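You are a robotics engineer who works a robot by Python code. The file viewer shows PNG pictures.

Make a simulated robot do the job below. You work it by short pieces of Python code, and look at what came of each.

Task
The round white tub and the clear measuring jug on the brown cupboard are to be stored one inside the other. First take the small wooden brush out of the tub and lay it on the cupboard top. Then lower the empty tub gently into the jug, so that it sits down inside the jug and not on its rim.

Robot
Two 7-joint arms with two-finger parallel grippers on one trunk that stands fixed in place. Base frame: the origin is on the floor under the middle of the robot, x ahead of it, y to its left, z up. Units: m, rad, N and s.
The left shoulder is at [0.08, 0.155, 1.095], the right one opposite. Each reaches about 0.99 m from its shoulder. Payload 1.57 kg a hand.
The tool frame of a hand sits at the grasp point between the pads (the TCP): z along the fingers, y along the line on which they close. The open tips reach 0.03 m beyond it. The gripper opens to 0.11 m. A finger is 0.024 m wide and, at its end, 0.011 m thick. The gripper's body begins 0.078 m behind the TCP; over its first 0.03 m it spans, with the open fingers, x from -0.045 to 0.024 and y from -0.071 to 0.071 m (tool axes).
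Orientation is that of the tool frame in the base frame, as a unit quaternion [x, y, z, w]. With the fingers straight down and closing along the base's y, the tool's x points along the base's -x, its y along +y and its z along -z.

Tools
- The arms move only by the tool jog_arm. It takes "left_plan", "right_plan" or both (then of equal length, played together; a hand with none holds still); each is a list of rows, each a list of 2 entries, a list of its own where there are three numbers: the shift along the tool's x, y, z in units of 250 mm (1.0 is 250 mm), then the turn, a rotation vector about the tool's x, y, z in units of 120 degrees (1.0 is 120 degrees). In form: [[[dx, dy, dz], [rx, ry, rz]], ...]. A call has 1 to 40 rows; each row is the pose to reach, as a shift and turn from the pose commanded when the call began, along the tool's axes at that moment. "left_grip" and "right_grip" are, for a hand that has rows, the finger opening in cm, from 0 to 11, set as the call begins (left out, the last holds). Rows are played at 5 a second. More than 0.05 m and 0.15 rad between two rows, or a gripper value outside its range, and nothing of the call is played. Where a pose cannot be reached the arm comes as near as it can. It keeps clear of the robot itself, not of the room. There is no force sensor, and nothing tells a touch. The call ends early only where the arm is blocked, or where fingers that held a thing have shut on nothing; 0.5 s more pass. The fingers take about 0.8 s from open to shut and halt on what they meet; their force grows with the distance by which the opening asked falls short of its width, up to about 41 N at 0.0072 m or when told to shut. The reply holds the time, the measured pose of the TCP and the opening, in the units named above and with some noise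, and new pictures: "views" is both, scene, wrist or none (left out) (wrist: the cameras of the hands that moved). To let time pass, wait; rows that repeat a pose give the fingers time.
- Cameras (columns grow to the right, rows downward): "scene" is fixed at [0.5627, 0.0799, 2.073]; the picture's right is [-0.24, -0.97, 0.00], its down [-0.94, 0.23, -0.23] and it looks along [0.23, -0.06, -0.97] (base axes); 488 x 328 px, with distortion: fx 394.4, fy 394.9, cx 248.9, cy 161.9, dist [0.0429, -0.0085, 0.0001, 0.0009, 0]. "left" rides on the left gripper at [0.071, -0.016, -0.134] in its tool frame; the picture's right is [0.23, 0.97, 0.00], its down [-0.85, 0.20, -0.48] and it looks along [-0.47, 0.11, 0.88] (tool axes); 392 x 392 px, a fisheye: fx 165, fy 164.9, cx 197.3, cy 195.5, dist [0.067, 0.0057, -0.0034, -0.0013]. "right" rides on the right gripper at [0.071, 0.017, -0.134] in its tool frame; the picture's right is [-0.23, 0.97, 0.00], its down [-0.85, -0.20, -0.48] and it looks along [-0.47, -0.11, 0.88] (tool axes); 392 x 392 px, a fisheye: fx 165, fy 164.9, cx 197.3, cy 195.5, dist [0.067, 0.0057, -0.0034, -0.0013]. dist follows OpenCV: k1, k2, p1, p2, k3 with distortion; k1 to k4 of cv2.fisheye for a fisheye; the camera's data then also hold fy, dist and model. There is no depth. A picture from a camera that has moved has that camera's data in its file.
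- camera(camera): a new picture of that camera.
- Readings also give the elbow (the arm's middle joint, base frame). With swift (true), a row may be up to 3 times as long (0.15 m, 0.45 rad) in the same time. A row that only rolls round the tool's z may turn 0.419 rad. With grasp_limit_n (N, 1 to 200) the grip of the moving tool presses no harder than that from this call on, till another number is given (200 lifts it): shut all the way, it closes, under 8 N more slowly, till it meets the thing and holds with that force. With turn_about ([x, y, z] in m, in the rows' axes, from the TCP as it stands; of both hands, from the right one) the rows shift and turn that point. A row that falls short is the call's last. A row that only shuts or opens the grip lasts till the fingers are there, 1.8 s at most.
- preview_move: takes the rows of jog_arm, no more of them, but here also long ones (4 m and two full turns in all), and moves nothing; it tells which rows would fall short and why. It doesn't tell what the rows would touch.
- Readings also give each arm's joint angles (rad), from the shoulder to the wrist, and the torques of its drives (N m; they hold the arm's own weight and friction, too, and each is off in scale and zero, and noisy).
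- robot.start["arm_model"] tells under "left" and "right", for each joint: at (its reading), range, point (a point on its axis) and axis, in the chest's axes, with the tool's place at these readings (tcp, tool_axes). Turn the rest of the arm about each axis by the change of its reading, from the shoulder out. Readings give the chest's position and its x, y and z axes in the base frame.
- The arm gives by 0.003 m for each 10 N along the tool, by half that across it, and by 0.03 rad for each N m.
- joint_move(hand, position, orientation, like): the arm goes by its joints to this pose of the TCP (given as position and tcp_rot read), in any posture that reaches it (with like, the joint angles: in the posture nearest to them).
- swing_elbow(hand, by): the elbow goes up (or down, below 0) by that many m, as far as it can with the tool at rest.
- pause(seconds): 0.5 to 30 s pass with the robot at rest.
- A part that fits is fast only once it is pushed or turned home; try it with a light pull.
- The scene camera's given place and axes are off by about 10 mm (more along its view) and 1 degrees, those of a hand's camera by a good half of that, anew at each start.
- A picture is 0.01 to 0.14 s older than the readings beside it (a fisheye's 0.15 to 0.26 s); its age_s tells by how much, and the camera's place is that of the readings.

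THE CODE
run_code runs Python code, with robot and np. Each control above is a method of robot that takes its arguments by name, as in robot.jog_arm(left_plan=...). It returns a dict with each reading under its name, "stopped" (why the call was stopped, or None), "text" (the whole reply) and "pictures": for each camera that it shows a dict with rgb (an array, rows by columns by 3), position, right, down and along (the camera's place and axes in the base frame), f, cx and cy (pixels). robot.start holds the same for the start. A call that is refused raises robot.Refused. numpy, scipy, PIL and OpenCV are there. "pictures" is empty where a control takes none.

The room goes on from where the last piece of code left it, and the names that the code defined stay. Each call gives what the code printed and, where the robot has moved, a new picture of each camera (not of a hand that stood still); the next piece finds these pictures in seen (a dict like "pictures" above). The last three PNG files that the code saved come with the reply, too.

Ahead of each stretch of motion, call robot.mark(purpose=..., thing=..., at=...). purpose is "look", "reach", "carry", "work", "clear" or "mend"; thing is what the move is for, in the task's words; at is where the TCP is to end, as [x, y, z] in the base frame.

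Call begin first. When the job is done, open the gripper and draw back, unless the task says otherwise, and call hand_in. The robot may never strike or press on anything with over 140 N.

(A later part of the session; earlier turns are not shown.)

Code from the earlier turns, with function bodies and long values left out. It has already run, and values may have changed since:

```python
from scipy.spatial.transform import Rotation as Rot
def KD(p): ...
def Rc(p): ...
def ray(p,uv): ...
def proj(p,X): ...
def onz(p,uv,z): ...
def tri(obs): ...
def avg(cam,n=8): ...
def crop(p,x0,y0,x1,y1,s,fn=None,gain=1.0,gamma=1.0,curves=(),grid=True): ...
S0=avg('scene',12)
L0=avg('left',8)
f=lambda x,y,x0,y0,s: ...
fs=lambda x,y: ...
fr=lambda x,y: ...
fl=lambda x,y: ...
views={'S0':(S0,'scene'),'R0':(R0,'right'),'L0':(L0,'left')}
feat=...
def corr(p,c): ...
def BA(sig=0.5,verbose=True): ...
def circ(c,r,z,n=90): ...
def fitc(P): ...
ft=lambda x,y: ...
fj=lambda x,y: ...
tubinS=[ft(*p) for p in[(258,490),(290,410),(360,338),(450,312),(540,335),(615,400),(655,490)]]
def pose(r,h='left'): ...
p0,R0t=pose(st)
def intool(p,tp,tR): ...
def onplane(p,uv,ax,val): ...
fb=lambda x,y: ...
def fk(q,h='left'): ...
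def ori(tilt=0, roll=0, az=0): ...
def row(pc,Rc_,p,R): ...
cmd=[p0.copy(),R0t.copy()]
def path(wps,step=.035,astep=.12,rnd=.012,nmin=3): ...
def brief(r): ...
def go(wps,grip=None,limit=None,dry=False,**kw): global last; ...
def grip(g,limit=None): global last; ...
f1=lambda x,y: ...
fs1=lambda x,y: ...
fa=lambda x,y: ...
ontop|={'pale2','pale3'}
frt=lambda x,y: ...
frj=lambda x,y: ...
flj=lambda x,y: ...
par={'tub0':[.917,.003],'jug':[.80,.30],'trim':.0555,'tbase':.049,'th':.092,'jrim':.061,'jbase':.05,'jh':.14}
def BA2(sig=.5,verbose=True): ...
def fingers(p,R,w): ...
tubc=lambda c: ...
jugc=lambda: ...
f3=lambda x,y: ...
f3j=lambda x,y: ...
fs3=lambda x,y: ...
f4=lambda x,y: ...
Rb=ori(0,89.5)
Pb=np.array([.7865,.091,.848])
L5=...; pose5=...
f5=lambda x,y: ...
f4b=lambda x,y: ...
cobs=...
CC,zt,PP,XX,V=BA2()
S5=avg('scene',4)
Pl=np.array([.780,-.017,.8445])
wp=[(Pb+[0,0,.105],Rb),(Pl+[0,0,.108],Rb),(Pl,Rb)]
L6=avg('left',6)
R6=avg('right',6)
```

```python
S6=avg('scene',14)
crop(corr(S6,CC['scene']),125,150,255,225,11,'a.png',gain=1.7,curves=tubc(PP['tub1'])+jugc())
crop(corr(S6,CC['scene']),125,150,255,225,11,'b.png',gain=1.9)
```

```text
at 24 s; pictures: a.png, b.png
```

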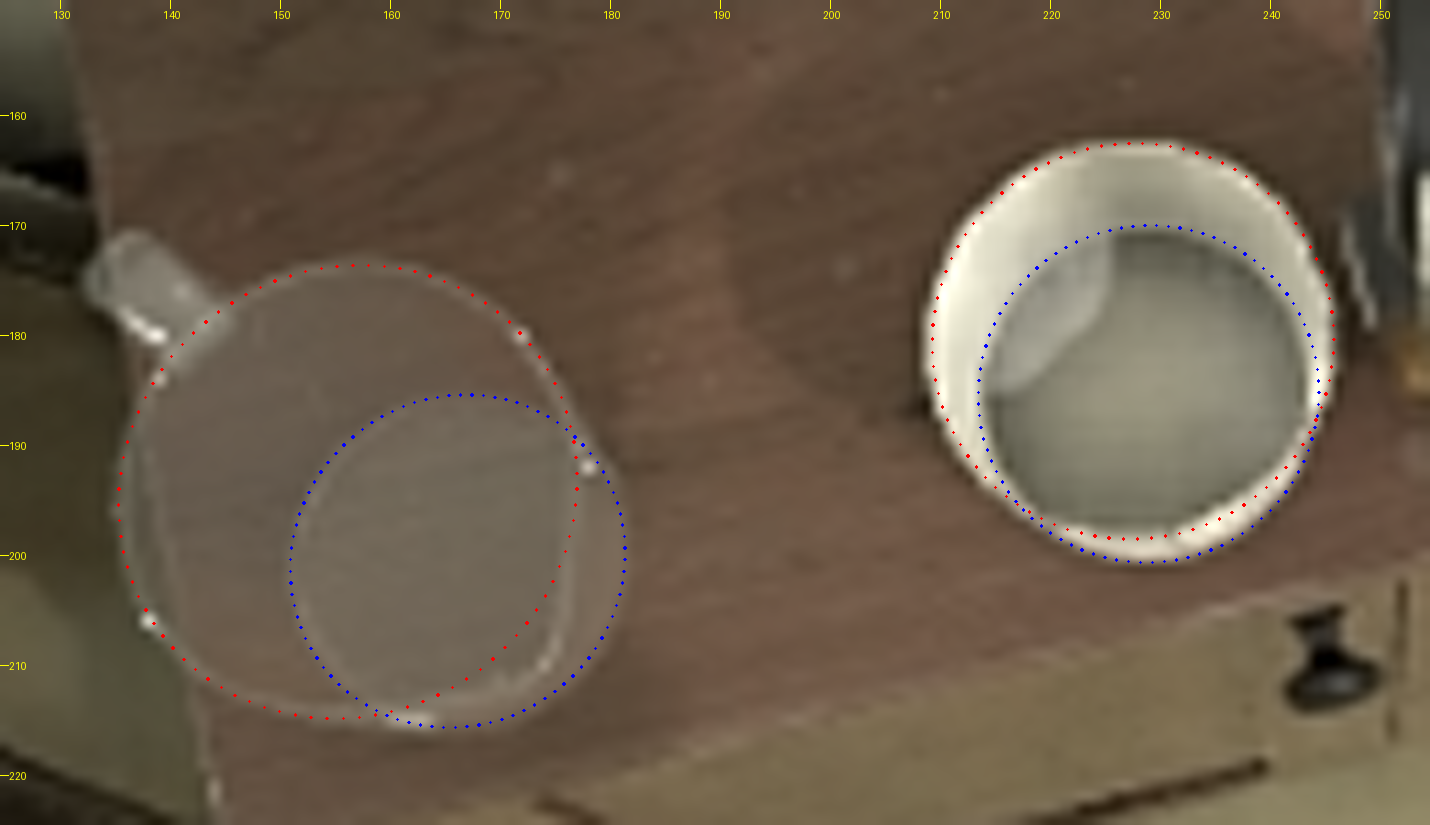

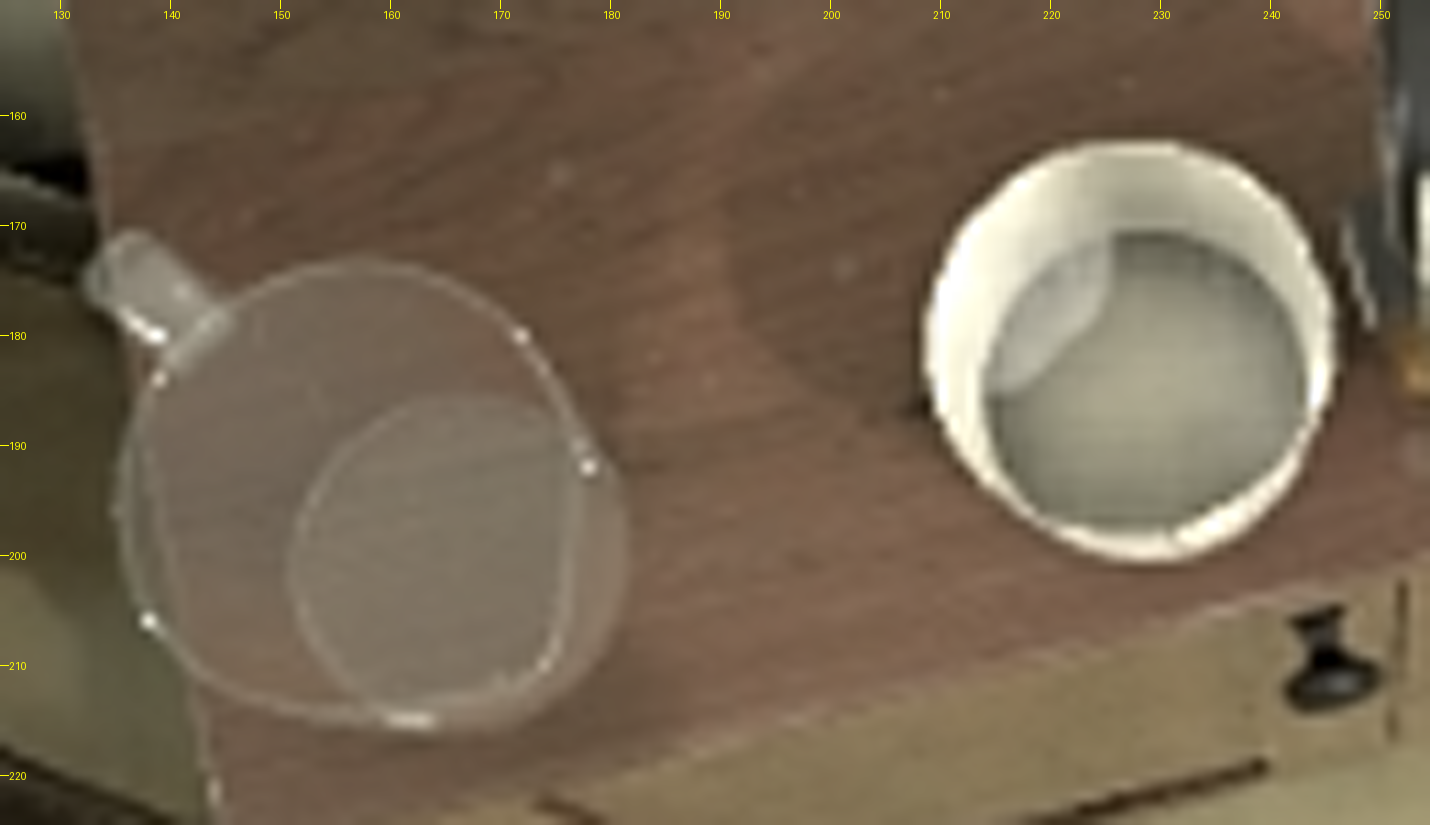

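```python
robot.mark(purpose='clear',thing='small wooden brush',at=[.78,-.017,.94])
r=grip(5.6)
Pi=np.array([.788,.0912,.856])
robot.mark(purpose='reach',thing='round white tub',at=Pi.tolist())
r=go([((.78,-.017,.942),Rb),((.788,.0912,.942),Rb),(Pi,Rb)],step=.024,rnd=.012)
L7=avg('left',8);pose7=pose(last)
crop(corr(L7,CC['left']),60,20,340,280,4,'a.png',gain=1.6,curves=tubc(PP['tub1']))
```

```text
{'stopped': None, 'clock': 24.6, 'left_position': [0.7798, -0.0179, 0.8452], 'left_tcp_rot': [-0.703, 0.711, 0.0, -0.001], 'left_grip_width': 0.0561, 'left_joint angles': [-0.374, 1.29, -0.405, 0.747, 0.253, 1.178, 1.703], 'left_joint torques': [-4.36, -30.65, -0.91, -8.5, 0.07, 0.02, 0.08], 'left_elbow': [0.4476, 0.0408, 1.1884]}
{'stopped': 'stopped in row 15 (left hand): the arm was blocked; the commanded pose is now the measured one', 'clock': 28.0, 'left_position': [0.7876, 0.0916, 0.9079], 'left_tcp_rot': [-0.702, 0.712, 0.016, -0.017], 'left_grip_width': 0.0561, 'left_joint angles': [-0.23, 1.19, -0.403, 0.719, 0.225, 1.323, 1.562], 'left_joint torques': [-3.81, -29.19, -1.13, -10.5, -0.04, 0.51, 0.04], 'left_elbow': [0.4524, 0.1032, 1.2184]}
clock: 28.0
left_position: [0.7876, 0.0916, 0.9079]
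left_tcp_rot: [-0.702, 0.712, 0.016, -0.017]
left_grip_width: 0.0561
left_joint angles: [-0.23, 1.19, -0.403, 0.719, 0.225, 1.323, 1.562]
left_joint torques: [-3.81, -29.19, -1.13, -10.5, -0.04, 0.51, 0.04]
left_elbow: [0.4524, 0.1032, 1.2184]
right_position: [0.5057, -0.1, 1.2574]
right_tcp_rot: [0.001, 1.0, 0.0, -0.003]
right_grip_width: 0.1102
right_joint angles: [-0.272, 0.126, 0.007, 1.525, -0.155, 1.534, 0.29]
right_joint torques: [-2.68, -12.55, 1.3, -8.43, -0.02, -0.12, 0.16]
right_elbow: [0.1648, -0.1939, 1.4795]
left joints allow a turn about the tool's z of: [4.887, -1.571]
chest position: [0.086, 0.0011, 1.095]
chest axes: [[1.0, -0.0001, -0.0044], [0.0001, 1.0, 0.0001], [0.0044, -0.0001, 1.0]]
stopped in row 15 (left hand): the arm was blocked; the commanded pose is now the measured one
at 28 s; pictures: scene, left, a.png
```

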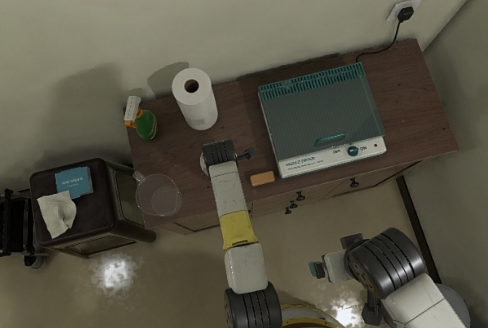

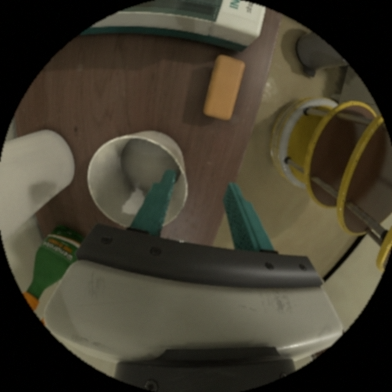

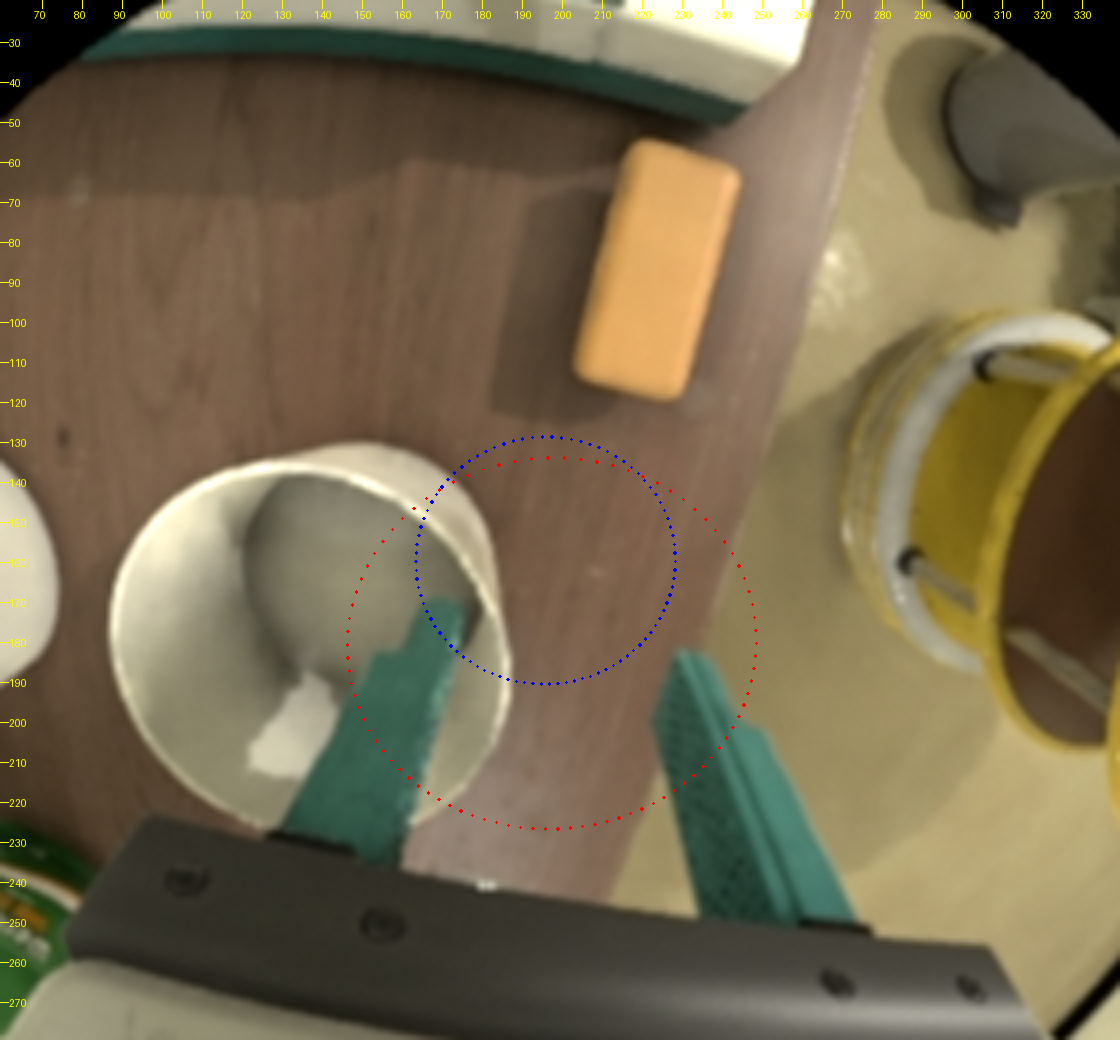

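```python
S7=avg('scene',10);L7=avg('left',8)
f7=lambda x,y:f(x,y,60,20,4)
L7c=corr(L7,CC['left'])
rim7=[f7(*p) for p in[(290,465),(360,481),(430,520),(485,590),(508,670),(497,740),(460,795),(420,820),(240,822),(175,770),(130,700),(114,620),(130,555),(175,500),(230,473)]]
P=onz(L7c,rim7,zt+PP['th']);c,r_=fitc(P);print(c,r_,np.round(np.linalg.norm(P[:,:2]-c,axis=1)-r_,4))
print('knot2',onz(L7c,f7(64,437),zt),XX['knot2'])
print(cmd[0],cmd[1][:,2])
print('brush',onz(L7c,[f7(*p) for p in[(632,135),(745,170),(682,405),(570,375)]],.835))
c2=c
crop(L7c,60,100,280,280,5,'a.png',gain=1.6,curves=tubc(c2)+jugc())
crop(corr(S7,CC['scene']),110,60,310,230,7,'b.png',gain=1.6,curves=tubc(c2)+jugc())
d=dict(S7);d['rgb']=np.abs(S7['rgb']-S0['rgb'])*4;crop(d,0,0,488,328,2,'c.png')
sv=list(cmd);cmd[:]=[Pl,Rb]
print(np.round([p for p,R in path([((.78,-.017,.942),Rb),((.788,.0912,.942),Rb),(Pi,Rb)],step=.024,rnd=.012)],4));cmd[:]=sv
```

```text
[0.8553916  0.10784832] 0.05796299048904159 [ 0.0004 -0.      0.0004 -0.     -0.0002 -0.0003 -0.0001 -0.0008  0.002
 -0.0003 -0.001  -0.0004 -0.0001  0.0001  0.0001]
knot2 [0.99012776 0.06817636 0.79903086] [0.98616453 0.06851444 0.79910443]
[0.7876 0.0916 0.9079] [-0.04665833 -0.00108368 -0.99891032]
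brush [[ 0.79586    -0.0561878   0.835     ]
 [ 0.76161412 -0.05597382  0.835     ]
 [ 0.76171134  0.01868047  0.835     ]
 [ 0.79707347  0.01809024  0.835     ]]
[[ 0.78   -0.017   0.8477]
 [ 0.78   -0.017   0.857 ]
 [ 0.78   -0.017   0.8724]
 [ 0.78   -0.017   0.8935]
 [ 0.78   -0.0169  0.916 ]
 [ 0.7804 -0.0121  0.9374]
 [ 0.782   0.0094  0.9419]
 [ 0.7836  0.0318  0.942 ]
 [ 0.7853  0.0542  0.942 ]
 [ 0.7869  0.0766  0.9413]
 [ 0.788   0.0906  0.9266]
 [ 0.788   0.0912  0.9041]
 [ 0.788   0.0912  0.8831]
 [ 0.788   0.0912  0.868 ]
 [ 0.788   0.0912  0.8589]
 [ 0.788   0.0912  0.856 ]]
at 28 s; pictures: a.png, b.png, c.png
```

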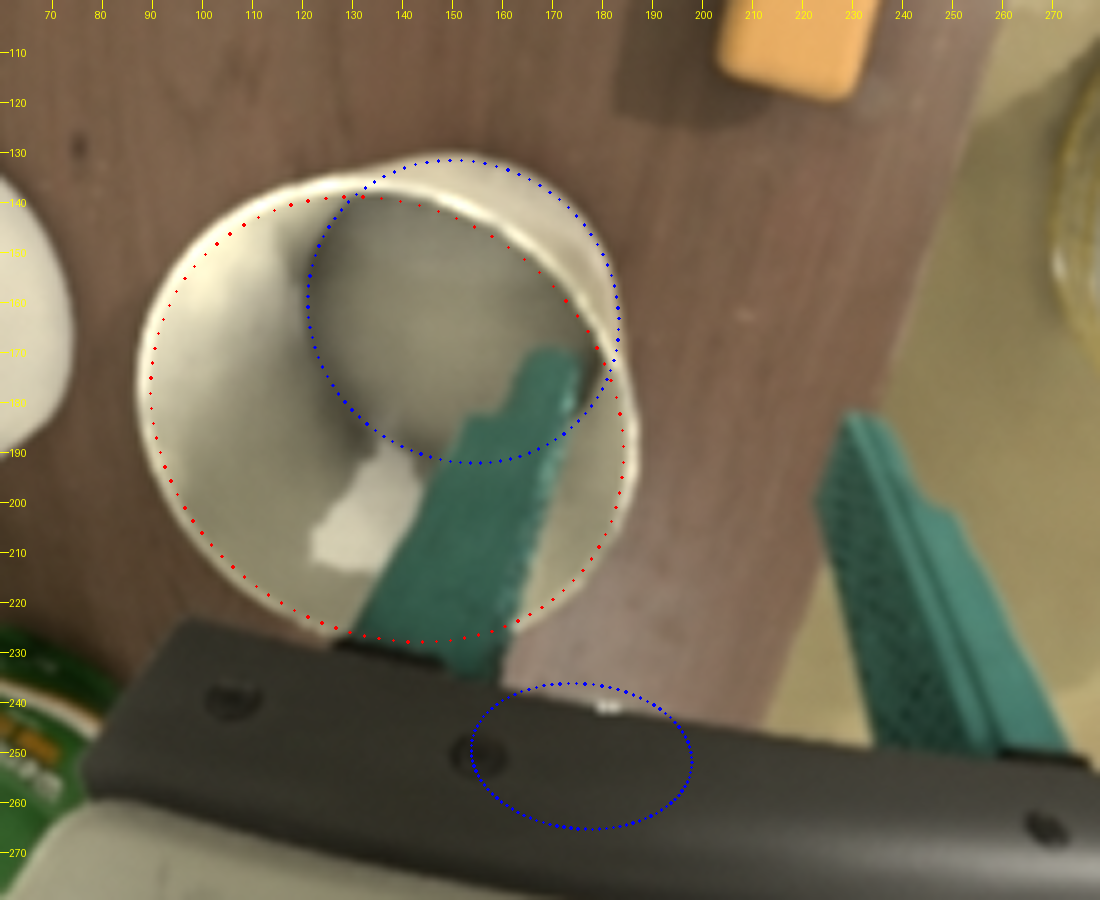

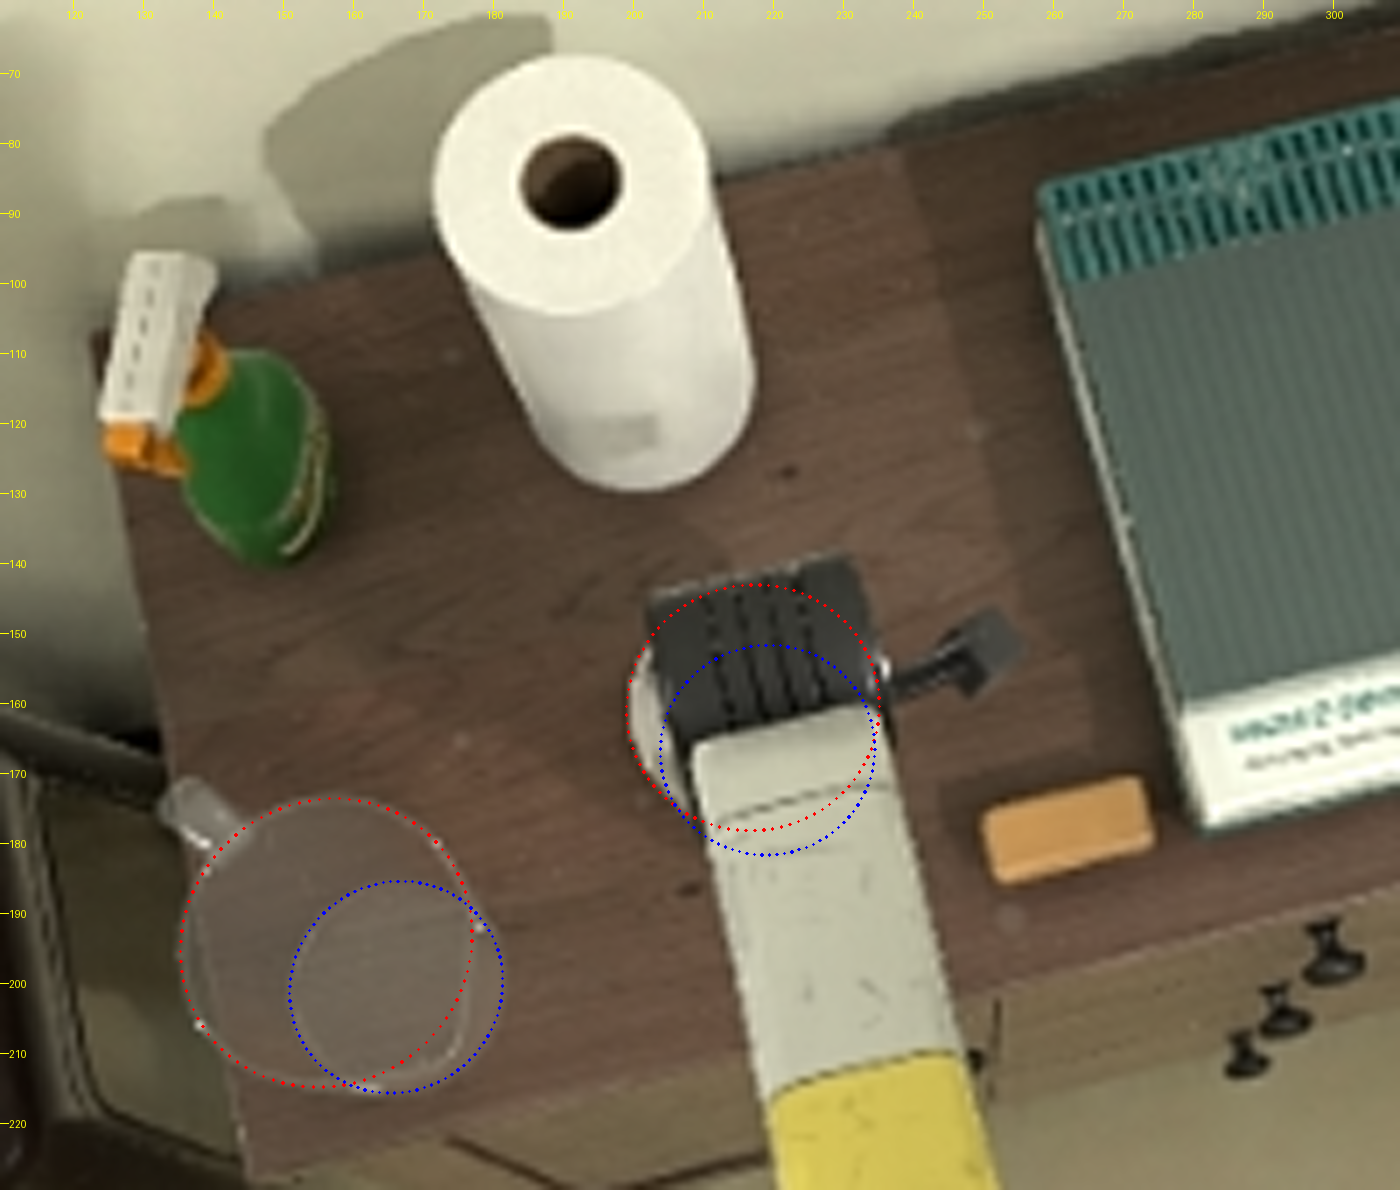

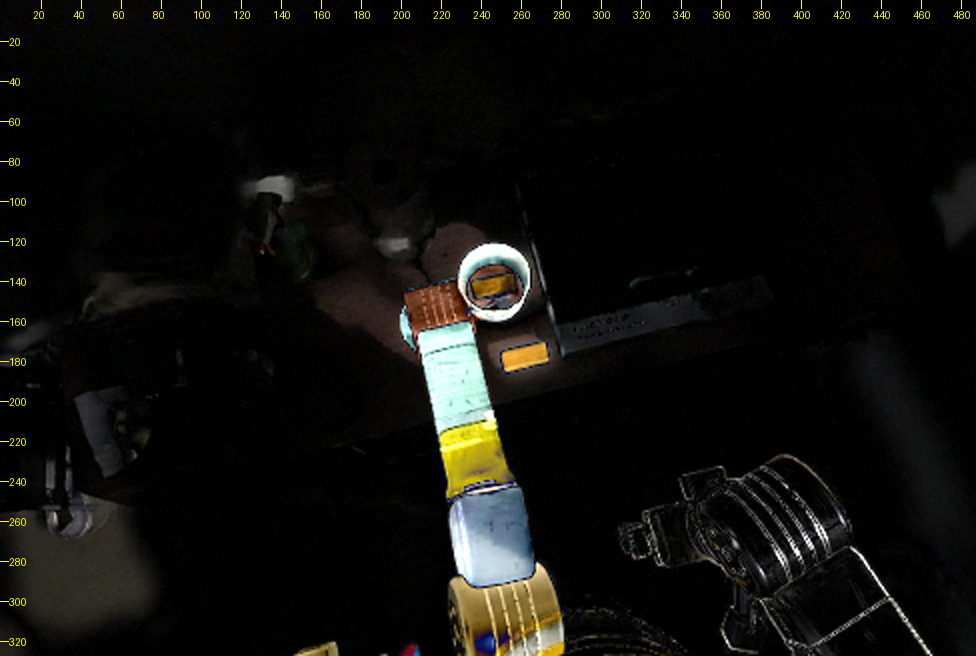

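```python
print(L7['position'],cmd[0]+cmd[1]@[.071,-.016,-.134])
Ri=ori(12,0,0)
robot.mark(purpose='mend',thing='round white tub',at=[.845,.104,.95])
r=go([((.789,.092,.955),cmd[1].copy()),((.845,.104,.95),Ri)],step=.018,astep=.125,rnd=.008)
L8=avg('left',10);pose8=pose(last)
print(pose8[0]-cmd[0],Rot.from_matrix(pose8[1]@cmd[1].T).as_rotvec())
c2=np.array([.8533,.1038])
crop(corr(L8,CC['left']),90,60,392,290,5,'a.png',gain=1.6,curves=tubc(c2)+jugc())
```

```text
[0.8072 0.0196 1.0459] [0.80883189 0.02052568 1.04113156]
{'stopped': None, 'clock': 32.6, 'left_position': [0.8446, 0.1041, 0.9533], 'left_tcp_rot': [0.0, 0.994, 0.0, 0.113], 'left_grip_width': 0.0561, 'left_joint angles': [-0.15, 1.087, -0.159, 0.77, -0.04, 1.073, 0.087], 'left_joint torques': [-4.59, -30.21, 0.25, -9.38, -0.01, -0.22, 0.09], 'left_elbow': [0.4393, 0.133, 1.251]}
[-0.0004  0.0001  0.0033] [-4.45155106e-17 -1.69527444e-02 -8.47260632e-17]
at 33 s; pictures: scene, left, a.png
```

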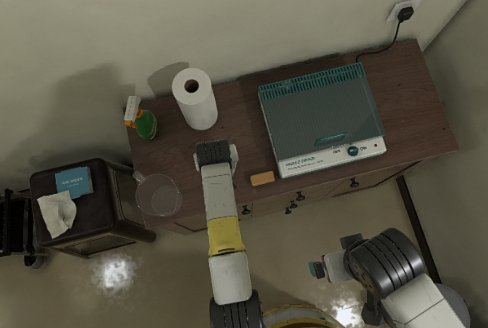

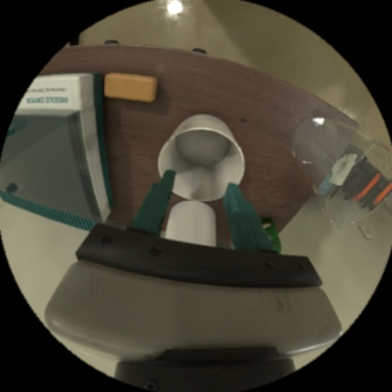

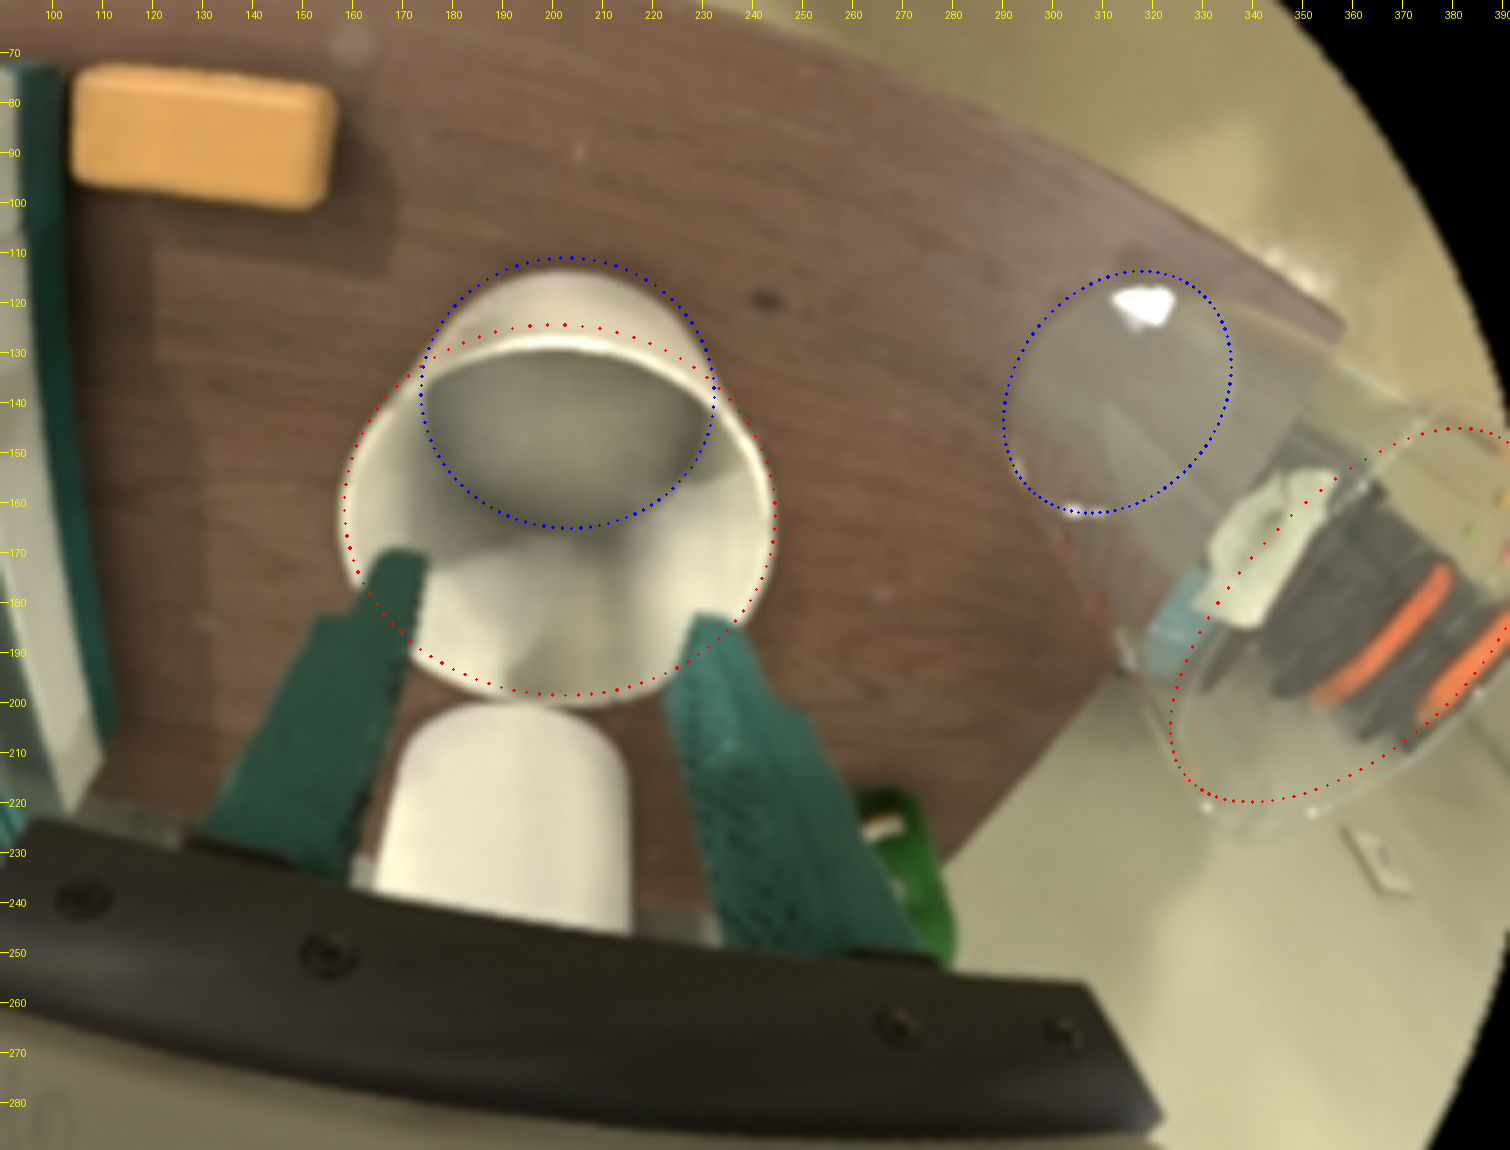

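```python
L8=avg('left',16)
# camera mount in the tool frame, to read the tool's pose off a picture
Rm=R0t.T@Rc(L0);tm=R0t.T@(L0['position']-p0)
def toolpose(p):
    R=Rc(p)@Rm.T;return p['position']-R@tm,R
print(tm,toolpose(L8)[0],toolpose(L8)[1][:,2],toolpose(L5)[0],pose5[0])
crop(L8,275,95,392,245,8,'a.png',gain=2.1)
crop(L8,145,100,260,215,9,'b.png',gain=1.3)
```

```text
[ 0.07136706 -0.0175     -0.13345753] [0.84579769 0.10388753 0.95516405] [ 0.22515425  0.00127124 -0.9743223 ] [0.78661463 0.09199646 0.84944143] [0.7856 0.0915 0.8486]
at 33 s; pictures: a.png, b.png
```

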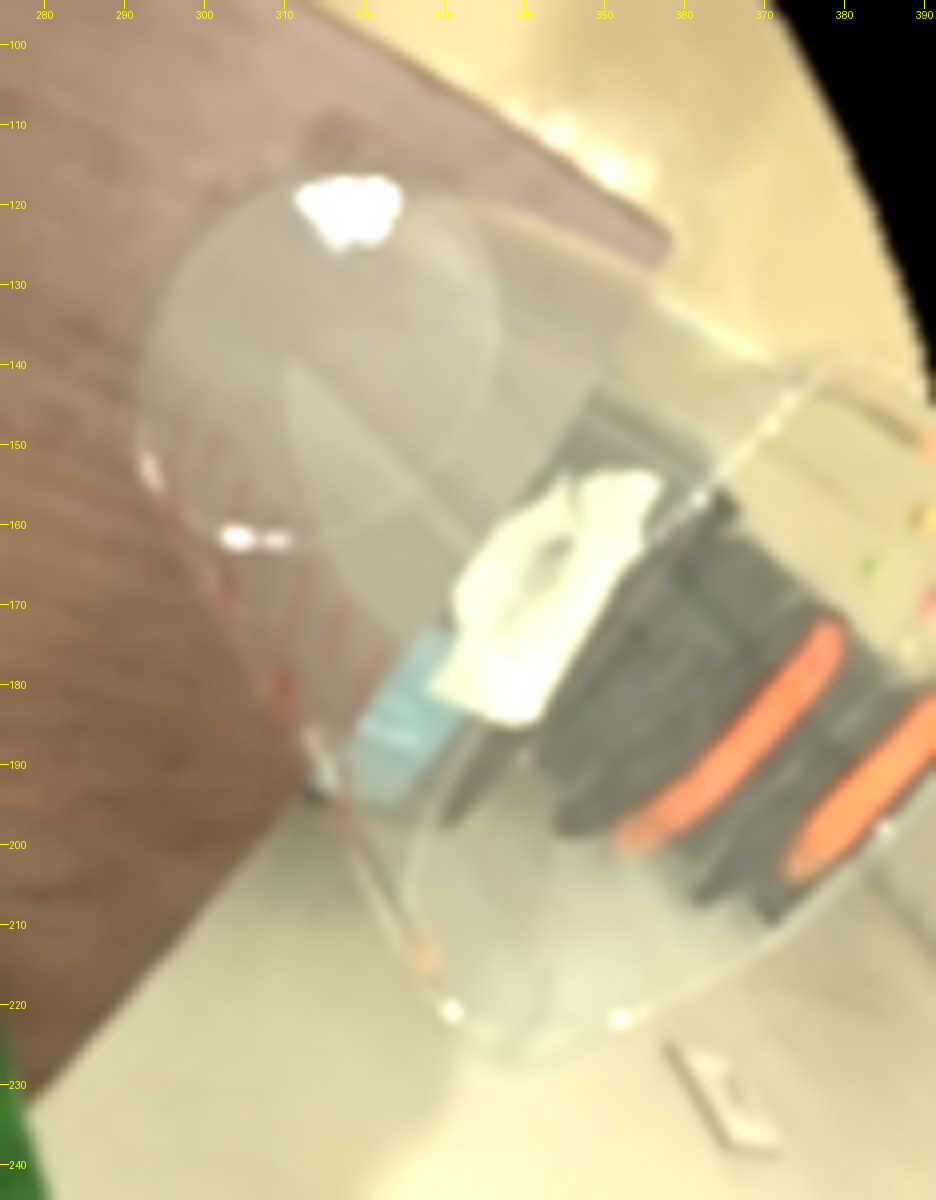

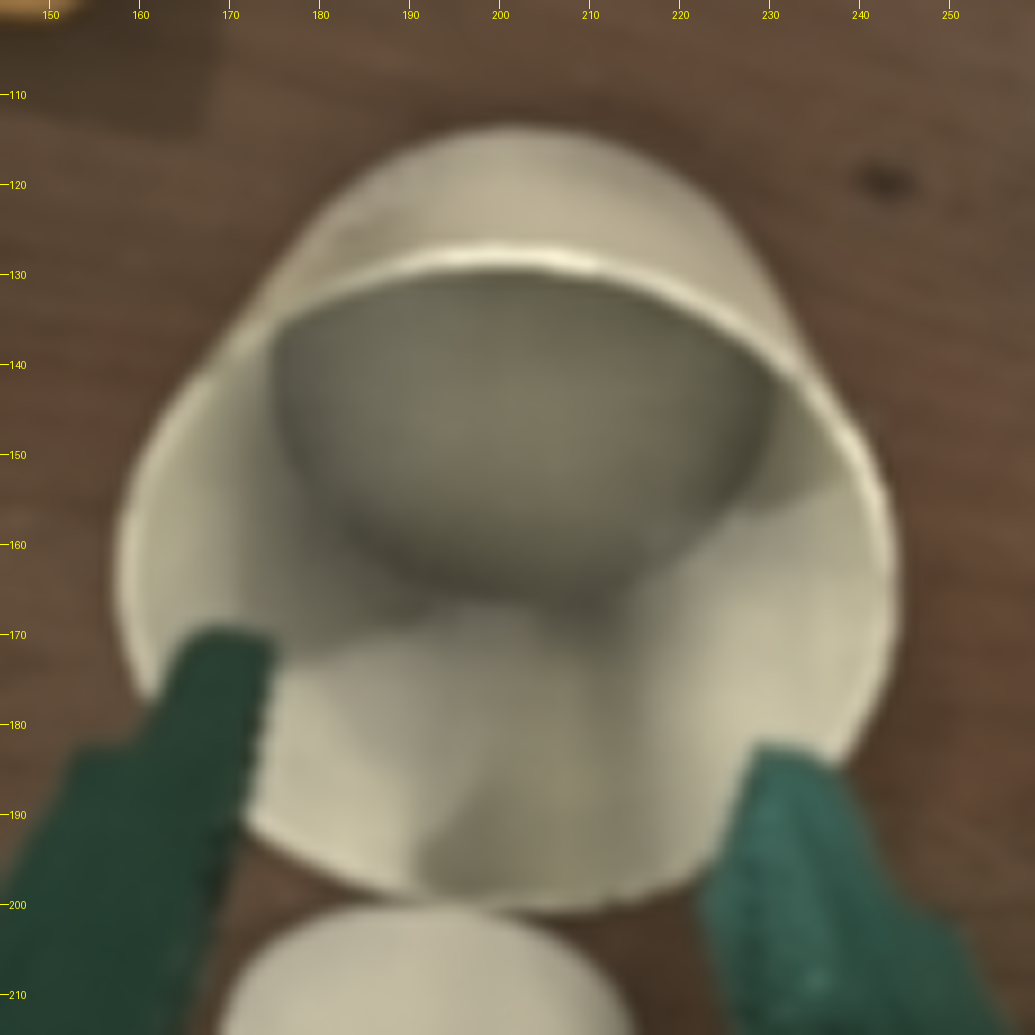

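```python
f8=lambda x,y:f(x,y,90,60,5);f8j=lambda x,y:f(x,y,275,95,8);f8t=lambda x,y:f(x,y,145,100,9)
views['L8']=(L8,'left');views['L7']=(L7,'left')
feat['knot']['L8']=f8t(886,182);feat['pale']['L8']=f8(352,45);feat['pale2']['L8']=f8(882,593);feat['cFL']['L8']=f8j(678,243)
feat['knot2']['L7']=f7(64,437)
feat['pale4']={'L8':f8(579,152),'L7':f7(597,572),'L1':f1(1080,186)};ontop.add('pale4')
par['tub2']=[.855,.104]
fs6=lambda x,y:f(x,y,125,150,11)
cobs+=[('tub2','trim','th','L8',[f8t(*p) for p in[(500,255),(600,266),(700,303),(790,366),(860,460),(888,570),(880,670),(840,750),(690,875),(580,903),(380,892),(260,825),(145,680),(125,570),(150,460),(220,368),(300,305),(400,267)]],.8),
('tub2','tbase',None,'L8',[f8t(*p) for p in[(515,124),(430,142),(360,182),(600,139),(680,181)]],1.),
('tub2','tfl','tfh','L8',[f8t(*p) for p in[(272,380),(300,480),(380,565),(500,603),(640,585),(730,510),(778,410)]],1.2),
('tub2','trim','th','L7',rim7,1.),
('tub1','trim','th','S0',[fs6(*p) for p in[(1130,146),(1220,163),(1295,230),(1330,340),(1300,455),(1210,530),(1100,538),(1000,490),(935,380),(945,265),(1020,180)]],.6),
('jug','jrim','jh','L8',[f8j(*p) for p in[(452,1012),(618,1018),(700,982),(780,930),(885,830),(408,880),(415,945),(435,810)]],1.2),
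('jug','jbase',None,'L8',[f8j(*p) for p in[(134,380),(160,290),(220,212),(290,178),(145,470),(238,540),(330,545),(420,495),(485,400),(500,310),(470,225)]],1.5)]
CC,zt,PP,XX,V=BA2();S=V['S0']
crop(V['L8'],90,60,392,290,5,'a.png',gain=1.6,curves=tubc(PP['tub2'])+jugc()+[(fingers(*toolpose(L8),.056),'yellow')])
```

```text
zt 0.7937 0.0029
[[ 0.0007  0.004   0.0104 -0.0058  0.0005 -0.0003]
 [-0.0006 -0.0031 -0.0073  0.006  -0.0021 -0.0116]
 [-0.003  -0.0102  0.0042 -0.0134 -0.0014 -0.0033]]
{'tub0': ([0.9039, 0.0003], 0.0011), 'jug': ([0.7891, 0.2969], 0.0013), 'trim': (0.0556, 0.0004), 'tbase': (0.0503, 0.0006), 'th': (0.0865, 0.0012), 'jrim': (0.0591, 0.0006), 'jbase': (0.0489, 0.0006), 'jh': (0.1434, 0.0012), 'tub1': ([0.7891, 0.0893], 0.0008), 'tfl': (0.0475, 0.0007), 'tfh': (0.0035, 0.003), 'tub2': ([0.8565, 0.1025], 0.0008)}
cFL [0.7192 0.3772 0.7934] {'S0': [0.2, -0.6], 'R0': [-0.2, -0.2], 'L0': [0.2, 0.5], 'L3': [0.4, 0.1], 'L8': [-0.2, -0.1]}
cFR [ 0.7266 -0.6692  0.7935] {'S0': [-0.6, -0.1], 'R0': [-0.3, 0.3], 'L0': [-1.1, -1.2]}
cBR [ 1.1409 -0.669   0.7935] {'S0': [-0.1, 0.1], 'L0': [-0.8, 0.3]}
kL [0.7073 0.0541 0.6535] {'S0': [0.1, -0.3], 'R0': [0.3, -0.5], 'L3': [-0.0, -0.0]}
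kR [ 0.7153 -0.3514  0.6486] {'S0': [0.0, 0.1], 'R0': [-0.2, -0.0], 'L0': [0.2, 0.3]}
k1 [ 0.7111 -0.148   0.6509] {'S0': [0.2, 0.9], 'R0': [0.0, -0.5], 'L0': [0.1, -0.1], 'L3': [0.0, 0.9]}
k2 [ 0.7129 -0.1476  0.4171] {'S0': [-0.1, 0.1], 'R0': [-0.1, 0.3], 'L0': [0.0, -0.2]}
k3 [ 0.7119 -0.1471  0.187 ] {'S0': [-0.1, -0.1], 'R0': [0.1, 0.1], 'L0': [-0.1, -0.3]}
dial [ 0.79   -0.3116  0.8646] {'S0': [0.2, 0.1], 'R0': [0.1, -0.1], 'L0': [0.1, 0.3]}
plug [ 1.1392 -0.5516  0.9877] {'S0': [-0.1, -0.1], 'L0': [-0.2, -0.1]}
knot [0.8001 0.156  0.7925] {'S0': [0.4, 0.3], 'L0': [-0.0, 0.1], 'L1': [0.1, -0.2], 'L3': [-0.3, 0.4], 'L8': [0.4, 0.2]}
pale [0.7524 0.0138 0.793 ] {'S0': [0.2, -0.1], 'R0': [-0.1, 0.2], 'L1': [0.2, -0.2], 'L3': [-0.2, 0.3], 'L4': [-0.0, 0.7], 'L5': [0.0, -0.3], 'L8': [0.1, -0.0]}
floor [0.7348 0.3677 0.0608] {'S0': [0.4, -0.1], 'R0': [0.3, 0.1], 'L0': [0.6, -0.2]}
pale2 [0.848  0.1701 0.7936] {'S0': [-0.5, 0.0], 'L1': [0.2, 0.7], 'L8': [-24.6, -30.3]}
pale3 [0.896  0.2454 0.7937] {'S0': [-0.1, 0.2], 'L1': [-0.1, 0.0]}
lid [ 1.058 -0.075  0.895] {'S0': [0.4, 0.0], 'L1': [0.2, 0.1]}
knot2 [0.9889 0.0661 0.7938] {'S0': [-0.0, -0.2], 'L4': [-0.4, -0.3], 'L7': [0.6, 0.3]}
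pale4 [0.7706 0.086  0.7939] {'L8': [0.2, 0.0], 'L7': [-0.5, 0.1], 'L1': [-0.2, -0.5]}
('tub0', 'trim', 'th', 'S0') [-0.1 -0.  -0.   0.1 -0.  -0.   0.2  0.3  0.4  0.2  0.2  0.4  0.4  0.1
 -0.2 -0.2]
('tub0', 'tbase', None, 'S0') [-0.2 -0.2 -0.3 -0.   0.2]
('tub0', 'trim', 'th', 'L1') [-0.2 -0.5 -0.5 -0.4 -0.1  0.1  0.2 -0.3 -0.6 -0.6  0.3  0.1 -0.2 -0.3
 -0.5 -0.2 -0.2  0.1 -0. ]
('tub0', 'tbase', None, 'L1') [ 0.1 -0.1  0.2  0.5  0.2]
('jug', 'jrim', 'jh', 'S0') [-0.3 -0.3  0.2  0.4  0.3  0.3 -0.3 -0.2 -0.3 -0.1 -0.4]
('jug', 'jbase', None, 'S0') [-0.1 -0.2  0.2 -0.3  0.1  0.3 -0.5]
('jug', 'jbase', None, 'L0') [-0.3 -0.5 -0.6 -0.   0.1]
('jug', 'jbase', None, 'R0') [-0.1  0.3  0.2  0.4 -0.1]
('jug', 'jrim', 'jh', 'R0') [-0.2  0.1  0.2 -0.6  0.5]
('jug', 'jrim', 'jh', 'L1') [0.4 2. ]
('jug', 'jbase', None, 'L3') [ 0.8  0.2  0.3  0.2  0.2  0.8  0.2 -0.6 -0.3 -0.1 -0.2 -0.4 -0.5  0.3]
('tub1', 'trim', 'th', 'L4') [-0.6  0.6  1.2  0.2 -0.5 -0.2  0.3 -0.3  0.  -0.9 -1.5 -0.9 -0.7]
('tub1', 'trim', 'th', 'L5') [ 0.6  0.1 -0.9 -0.9  0.8  1.1  0.1  0.6 -0.1 -0.3  0.5  0.6  0.8 -0.4]
('tub1', 'tbase', None, 'L5') [-0.  -0.3  0.1 -0.5  0.2]
('tub1', 'tfl', 'tfh', 'L5') [-0.5 -0.2 -0.2 -0.  -0.2 -0.4]
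('tub1', 'tfl', 'tfh', 'L4') [ 0.   0.4  1.1  0.9 -0.6 -0.4  0.   0.2]
('tub0', 'tfl', 'tfh', 'S0') [ 0.2  0.6  0.2 -0.   0.3  0.4 -0.1]
('tub2', 'trim', 'th', 'L8') [-0.  -0.   0.1  0.2  0.4  0.8  0.6  0.8  0.4  0.6 -0.1  0.4  0.2  0.1
  0.   0.4  0.  -0. ]
('tub2', 'tbase', None, 'L8') [-0.3 -0.   0.3  0.1  0.5]
('tub2', 'tfl', 'tfh', 'L8') [-0.2 -0.2 -0.2  0.2 -0.3  0.1 -0.6]
('tub2', 'trim', 'th', 'L7') [ 0.1  0.5 -0.3 -0.4 -1.  -1.7 -2.3 -2.  -3.4 -1.9 -1.1 -0.9 -0.6 -0.2
  0.1]
('tub1', 'trim', 'th', 'S0') [ 0.3  0.1  0.4  0.4 -0.3 -0.6 -0.1  0.  -0.1 -0.3  0.1]
('jug', 'jrim', 'jh', 'L8') [-0.  -0.5 -0.2 -0.1 -0.   0.   1.1  0.4]
('jug', 'jbase', None, 'L8') [ 0.8  0.4 -0.1  0.6  0.7  0.9 -0.8 -1.3 -1.3 -1.  -0.3]
at 33 s; pictures: a.png
```

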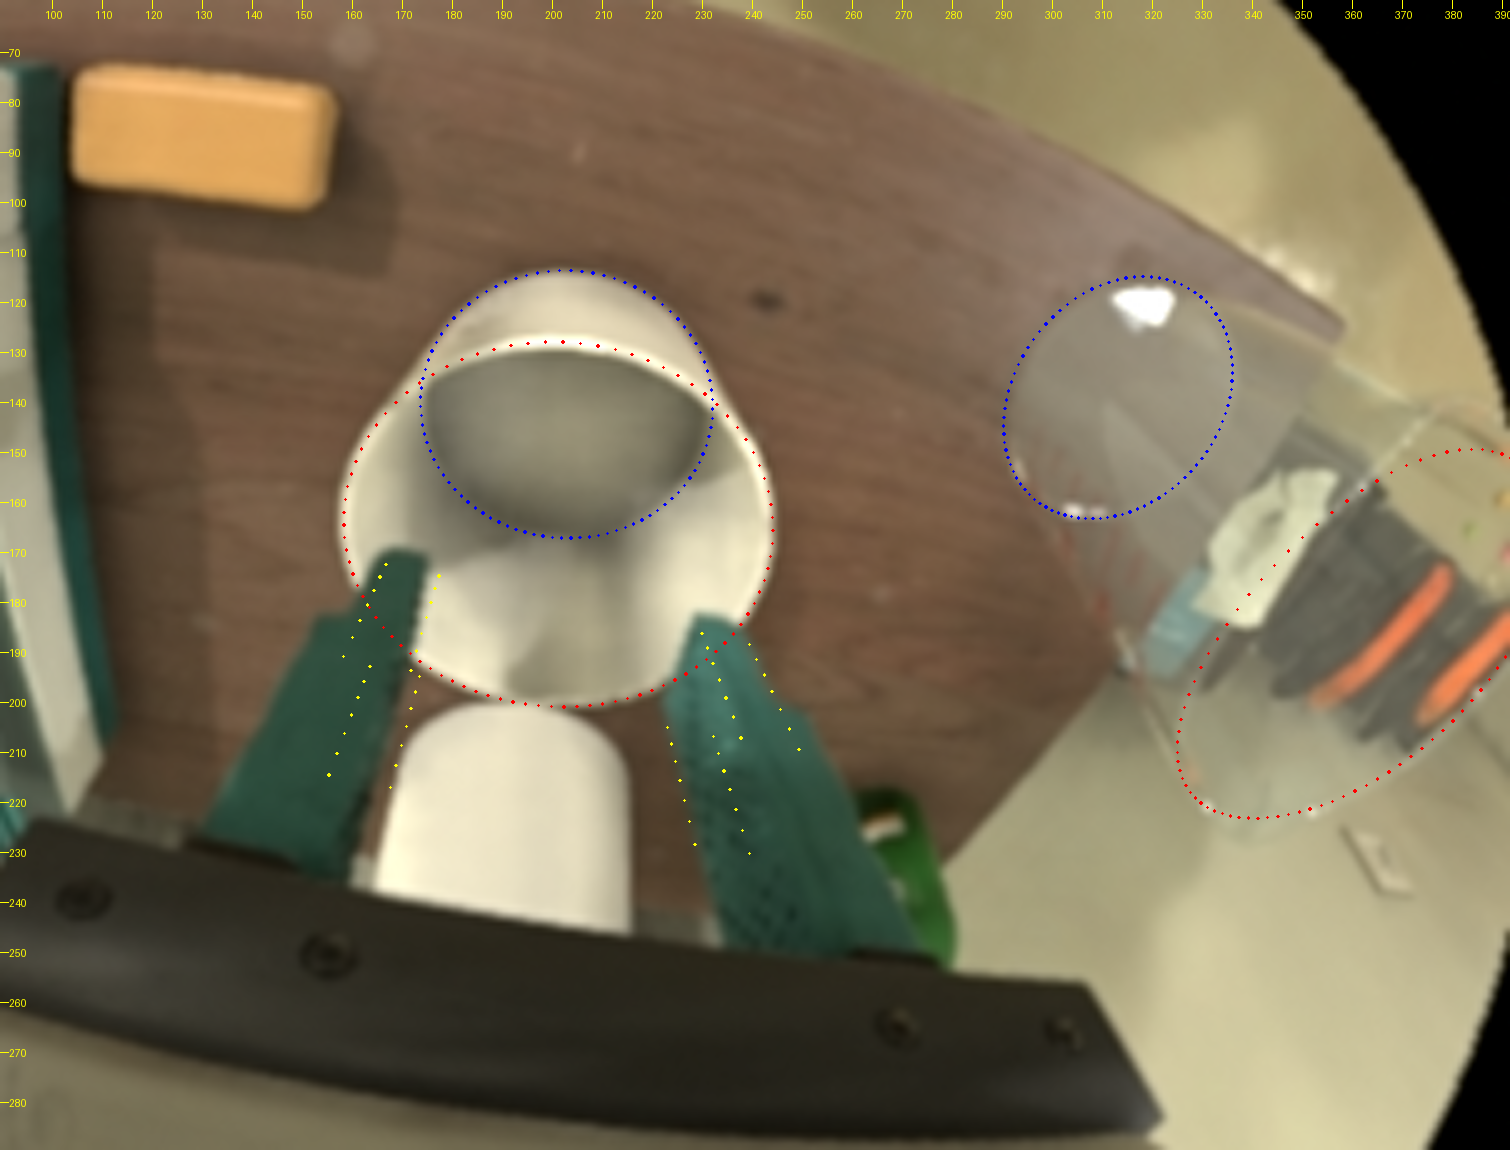

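```python
feat['pale3']['L8']=feat['pale2'].pop('L8')
CC,zt,PP,XX,V=BA2(verbose=False);S=V['S0']
cmd[:]=[np.array([.845,.104,.954]),ori(12.9,0,0)]
Ri=ori(12,0,0)
Pi=np.array([PP['tub2'][0]-.001,PP['tub2'][1]+.0005,zt+PP['th']-.026]);print(Pi)
assert abs(Pi[0]-.855)<.004 and abs(Pi[1]-.103)<.003 and abs(Pi[2]-.856)<.006
robot.mark(purpose='reach',thing='round white tub',at=Pi.tolist())
r=go([(Pi,Ri)],step=.014)
L9=avg('left',8);pose9=pose(last)
crop(corr(L9,CC['left']),60,60,340,290,4,'a.png',gain=1.6,curves=tubc(PP['tub2']))
```

```text
zt 0.7938 0.0028
[[ 0.0004  0.0041  0.0111 -0.0059  0.0009 -0.001 ]
 [-0.0006 -0.003  -0.0073  0.006  -0.0023 -0.0122]
 [-0.0029 -0.0103  0.0042 -0.0134 -0.0015 -0.0041]]
{'tub0': ([0.9037, 0.0002], 0.0011), 'jug': ([0.7888, 0.2966], 0.0013), 'trim': (0.0556, 0.0004), 'tbase': (0.0503, 0.0006), 'th': (0.0863, 0.0012), 'jrim': (0.059, 0.0006), 'jbase': (0.0488, 0.0006), 'jh': (0.1435, 0.0012), 'tub1': ([0.789, 0.0891], 0.0008), 'tfl': (0.0474, 0.0007), 'tfh': (0.0035, 0.003), 'tub2': ([0.8565, 0.1027], 0.0008)}
[0.85551502 0.10316001 0.85416073]
{'stopped': None, 'clock': 35.1, 'left_position': [0.8561, 0.1018, 0.8555], 'left_tcp_rot': [0.0, 0.994, 0.0, 0.108], 'left_grip_width': 0.0561, 'left_joint angles': [-0.12, 1.26, -0.152, 0.693, -0.037, 0.986, 0.089], 'left_joint torques': [-4.28, -31.35, 0.59, -9.01, 0.04, -0.25, 0.03], 'left_elbow': [0.4637, 0.1277, 1.1838]}
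at 35 s; pictures: scene, left, a.png
```

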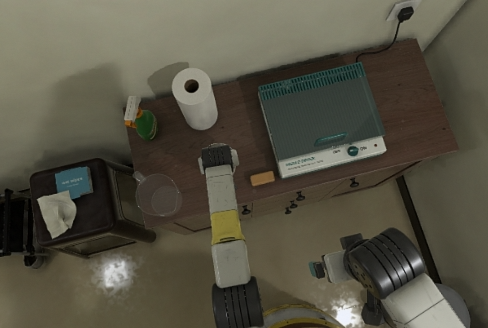

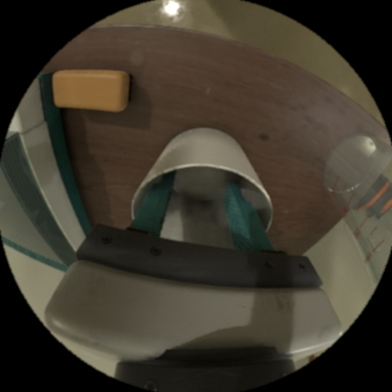

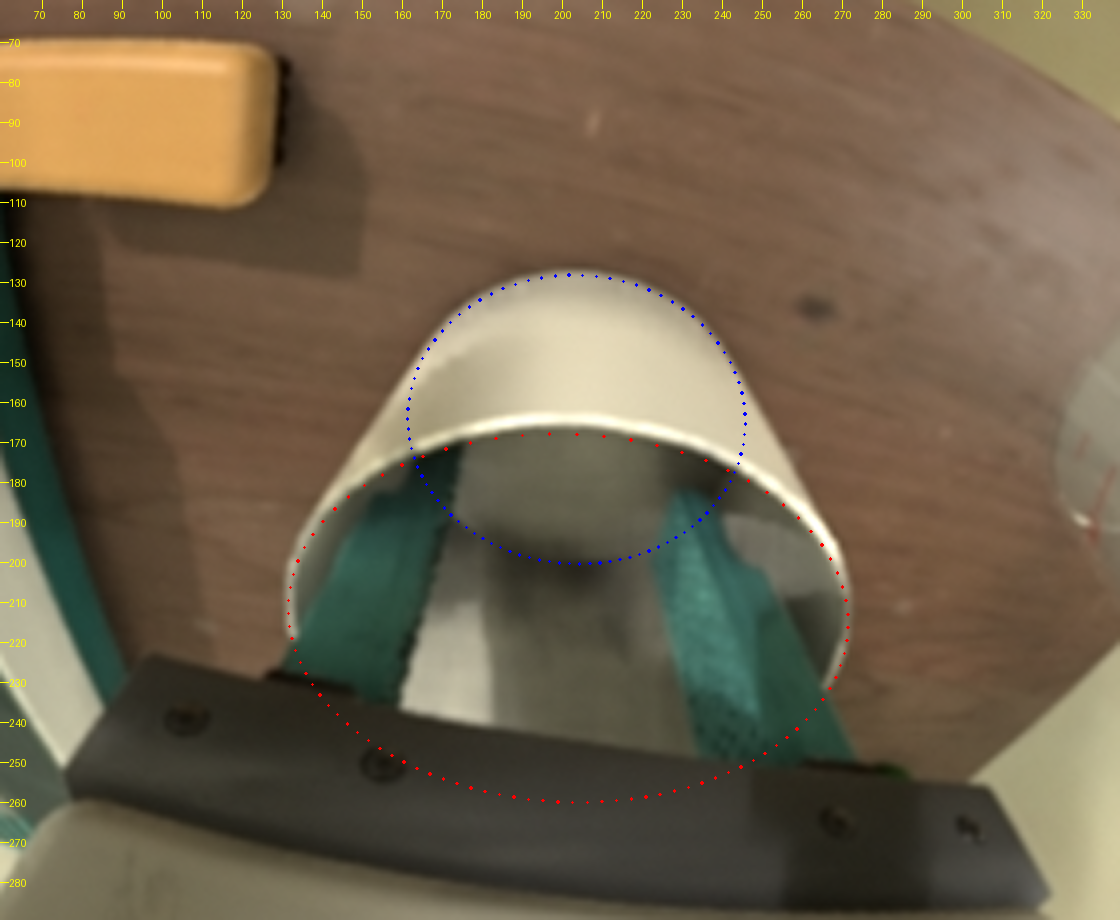

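```python
r=grip(8.0,18)
L10=avg('left',8);pose10=pose(last)
crop(corr(L10,CC['left']),60,60,340,290,4,'a.png',gain=1.6,curves=tubc(PP['tub2']))
```

```text
{'stopped': None, 'clock': 40.2, 'left_position': [0.8557, 0.1022, 0.8553], 'left_tcp_rot': [0.0, 0.994, 0.0, 0.106], 'left_grip_width': 0.0703, 'left_joint angles': [-0.12, 1.258, -0.152, 0.695, -0.037, 0.986, 0.089], 'left_joint torques': [-4.53, -31.54, 0.66, -9.16, 0.03, -0.27, 0.02], 'left_elbow': [0.4622, 0.1281, 1.1834]}
at 44 s; pictures: scene, left, a.png
```

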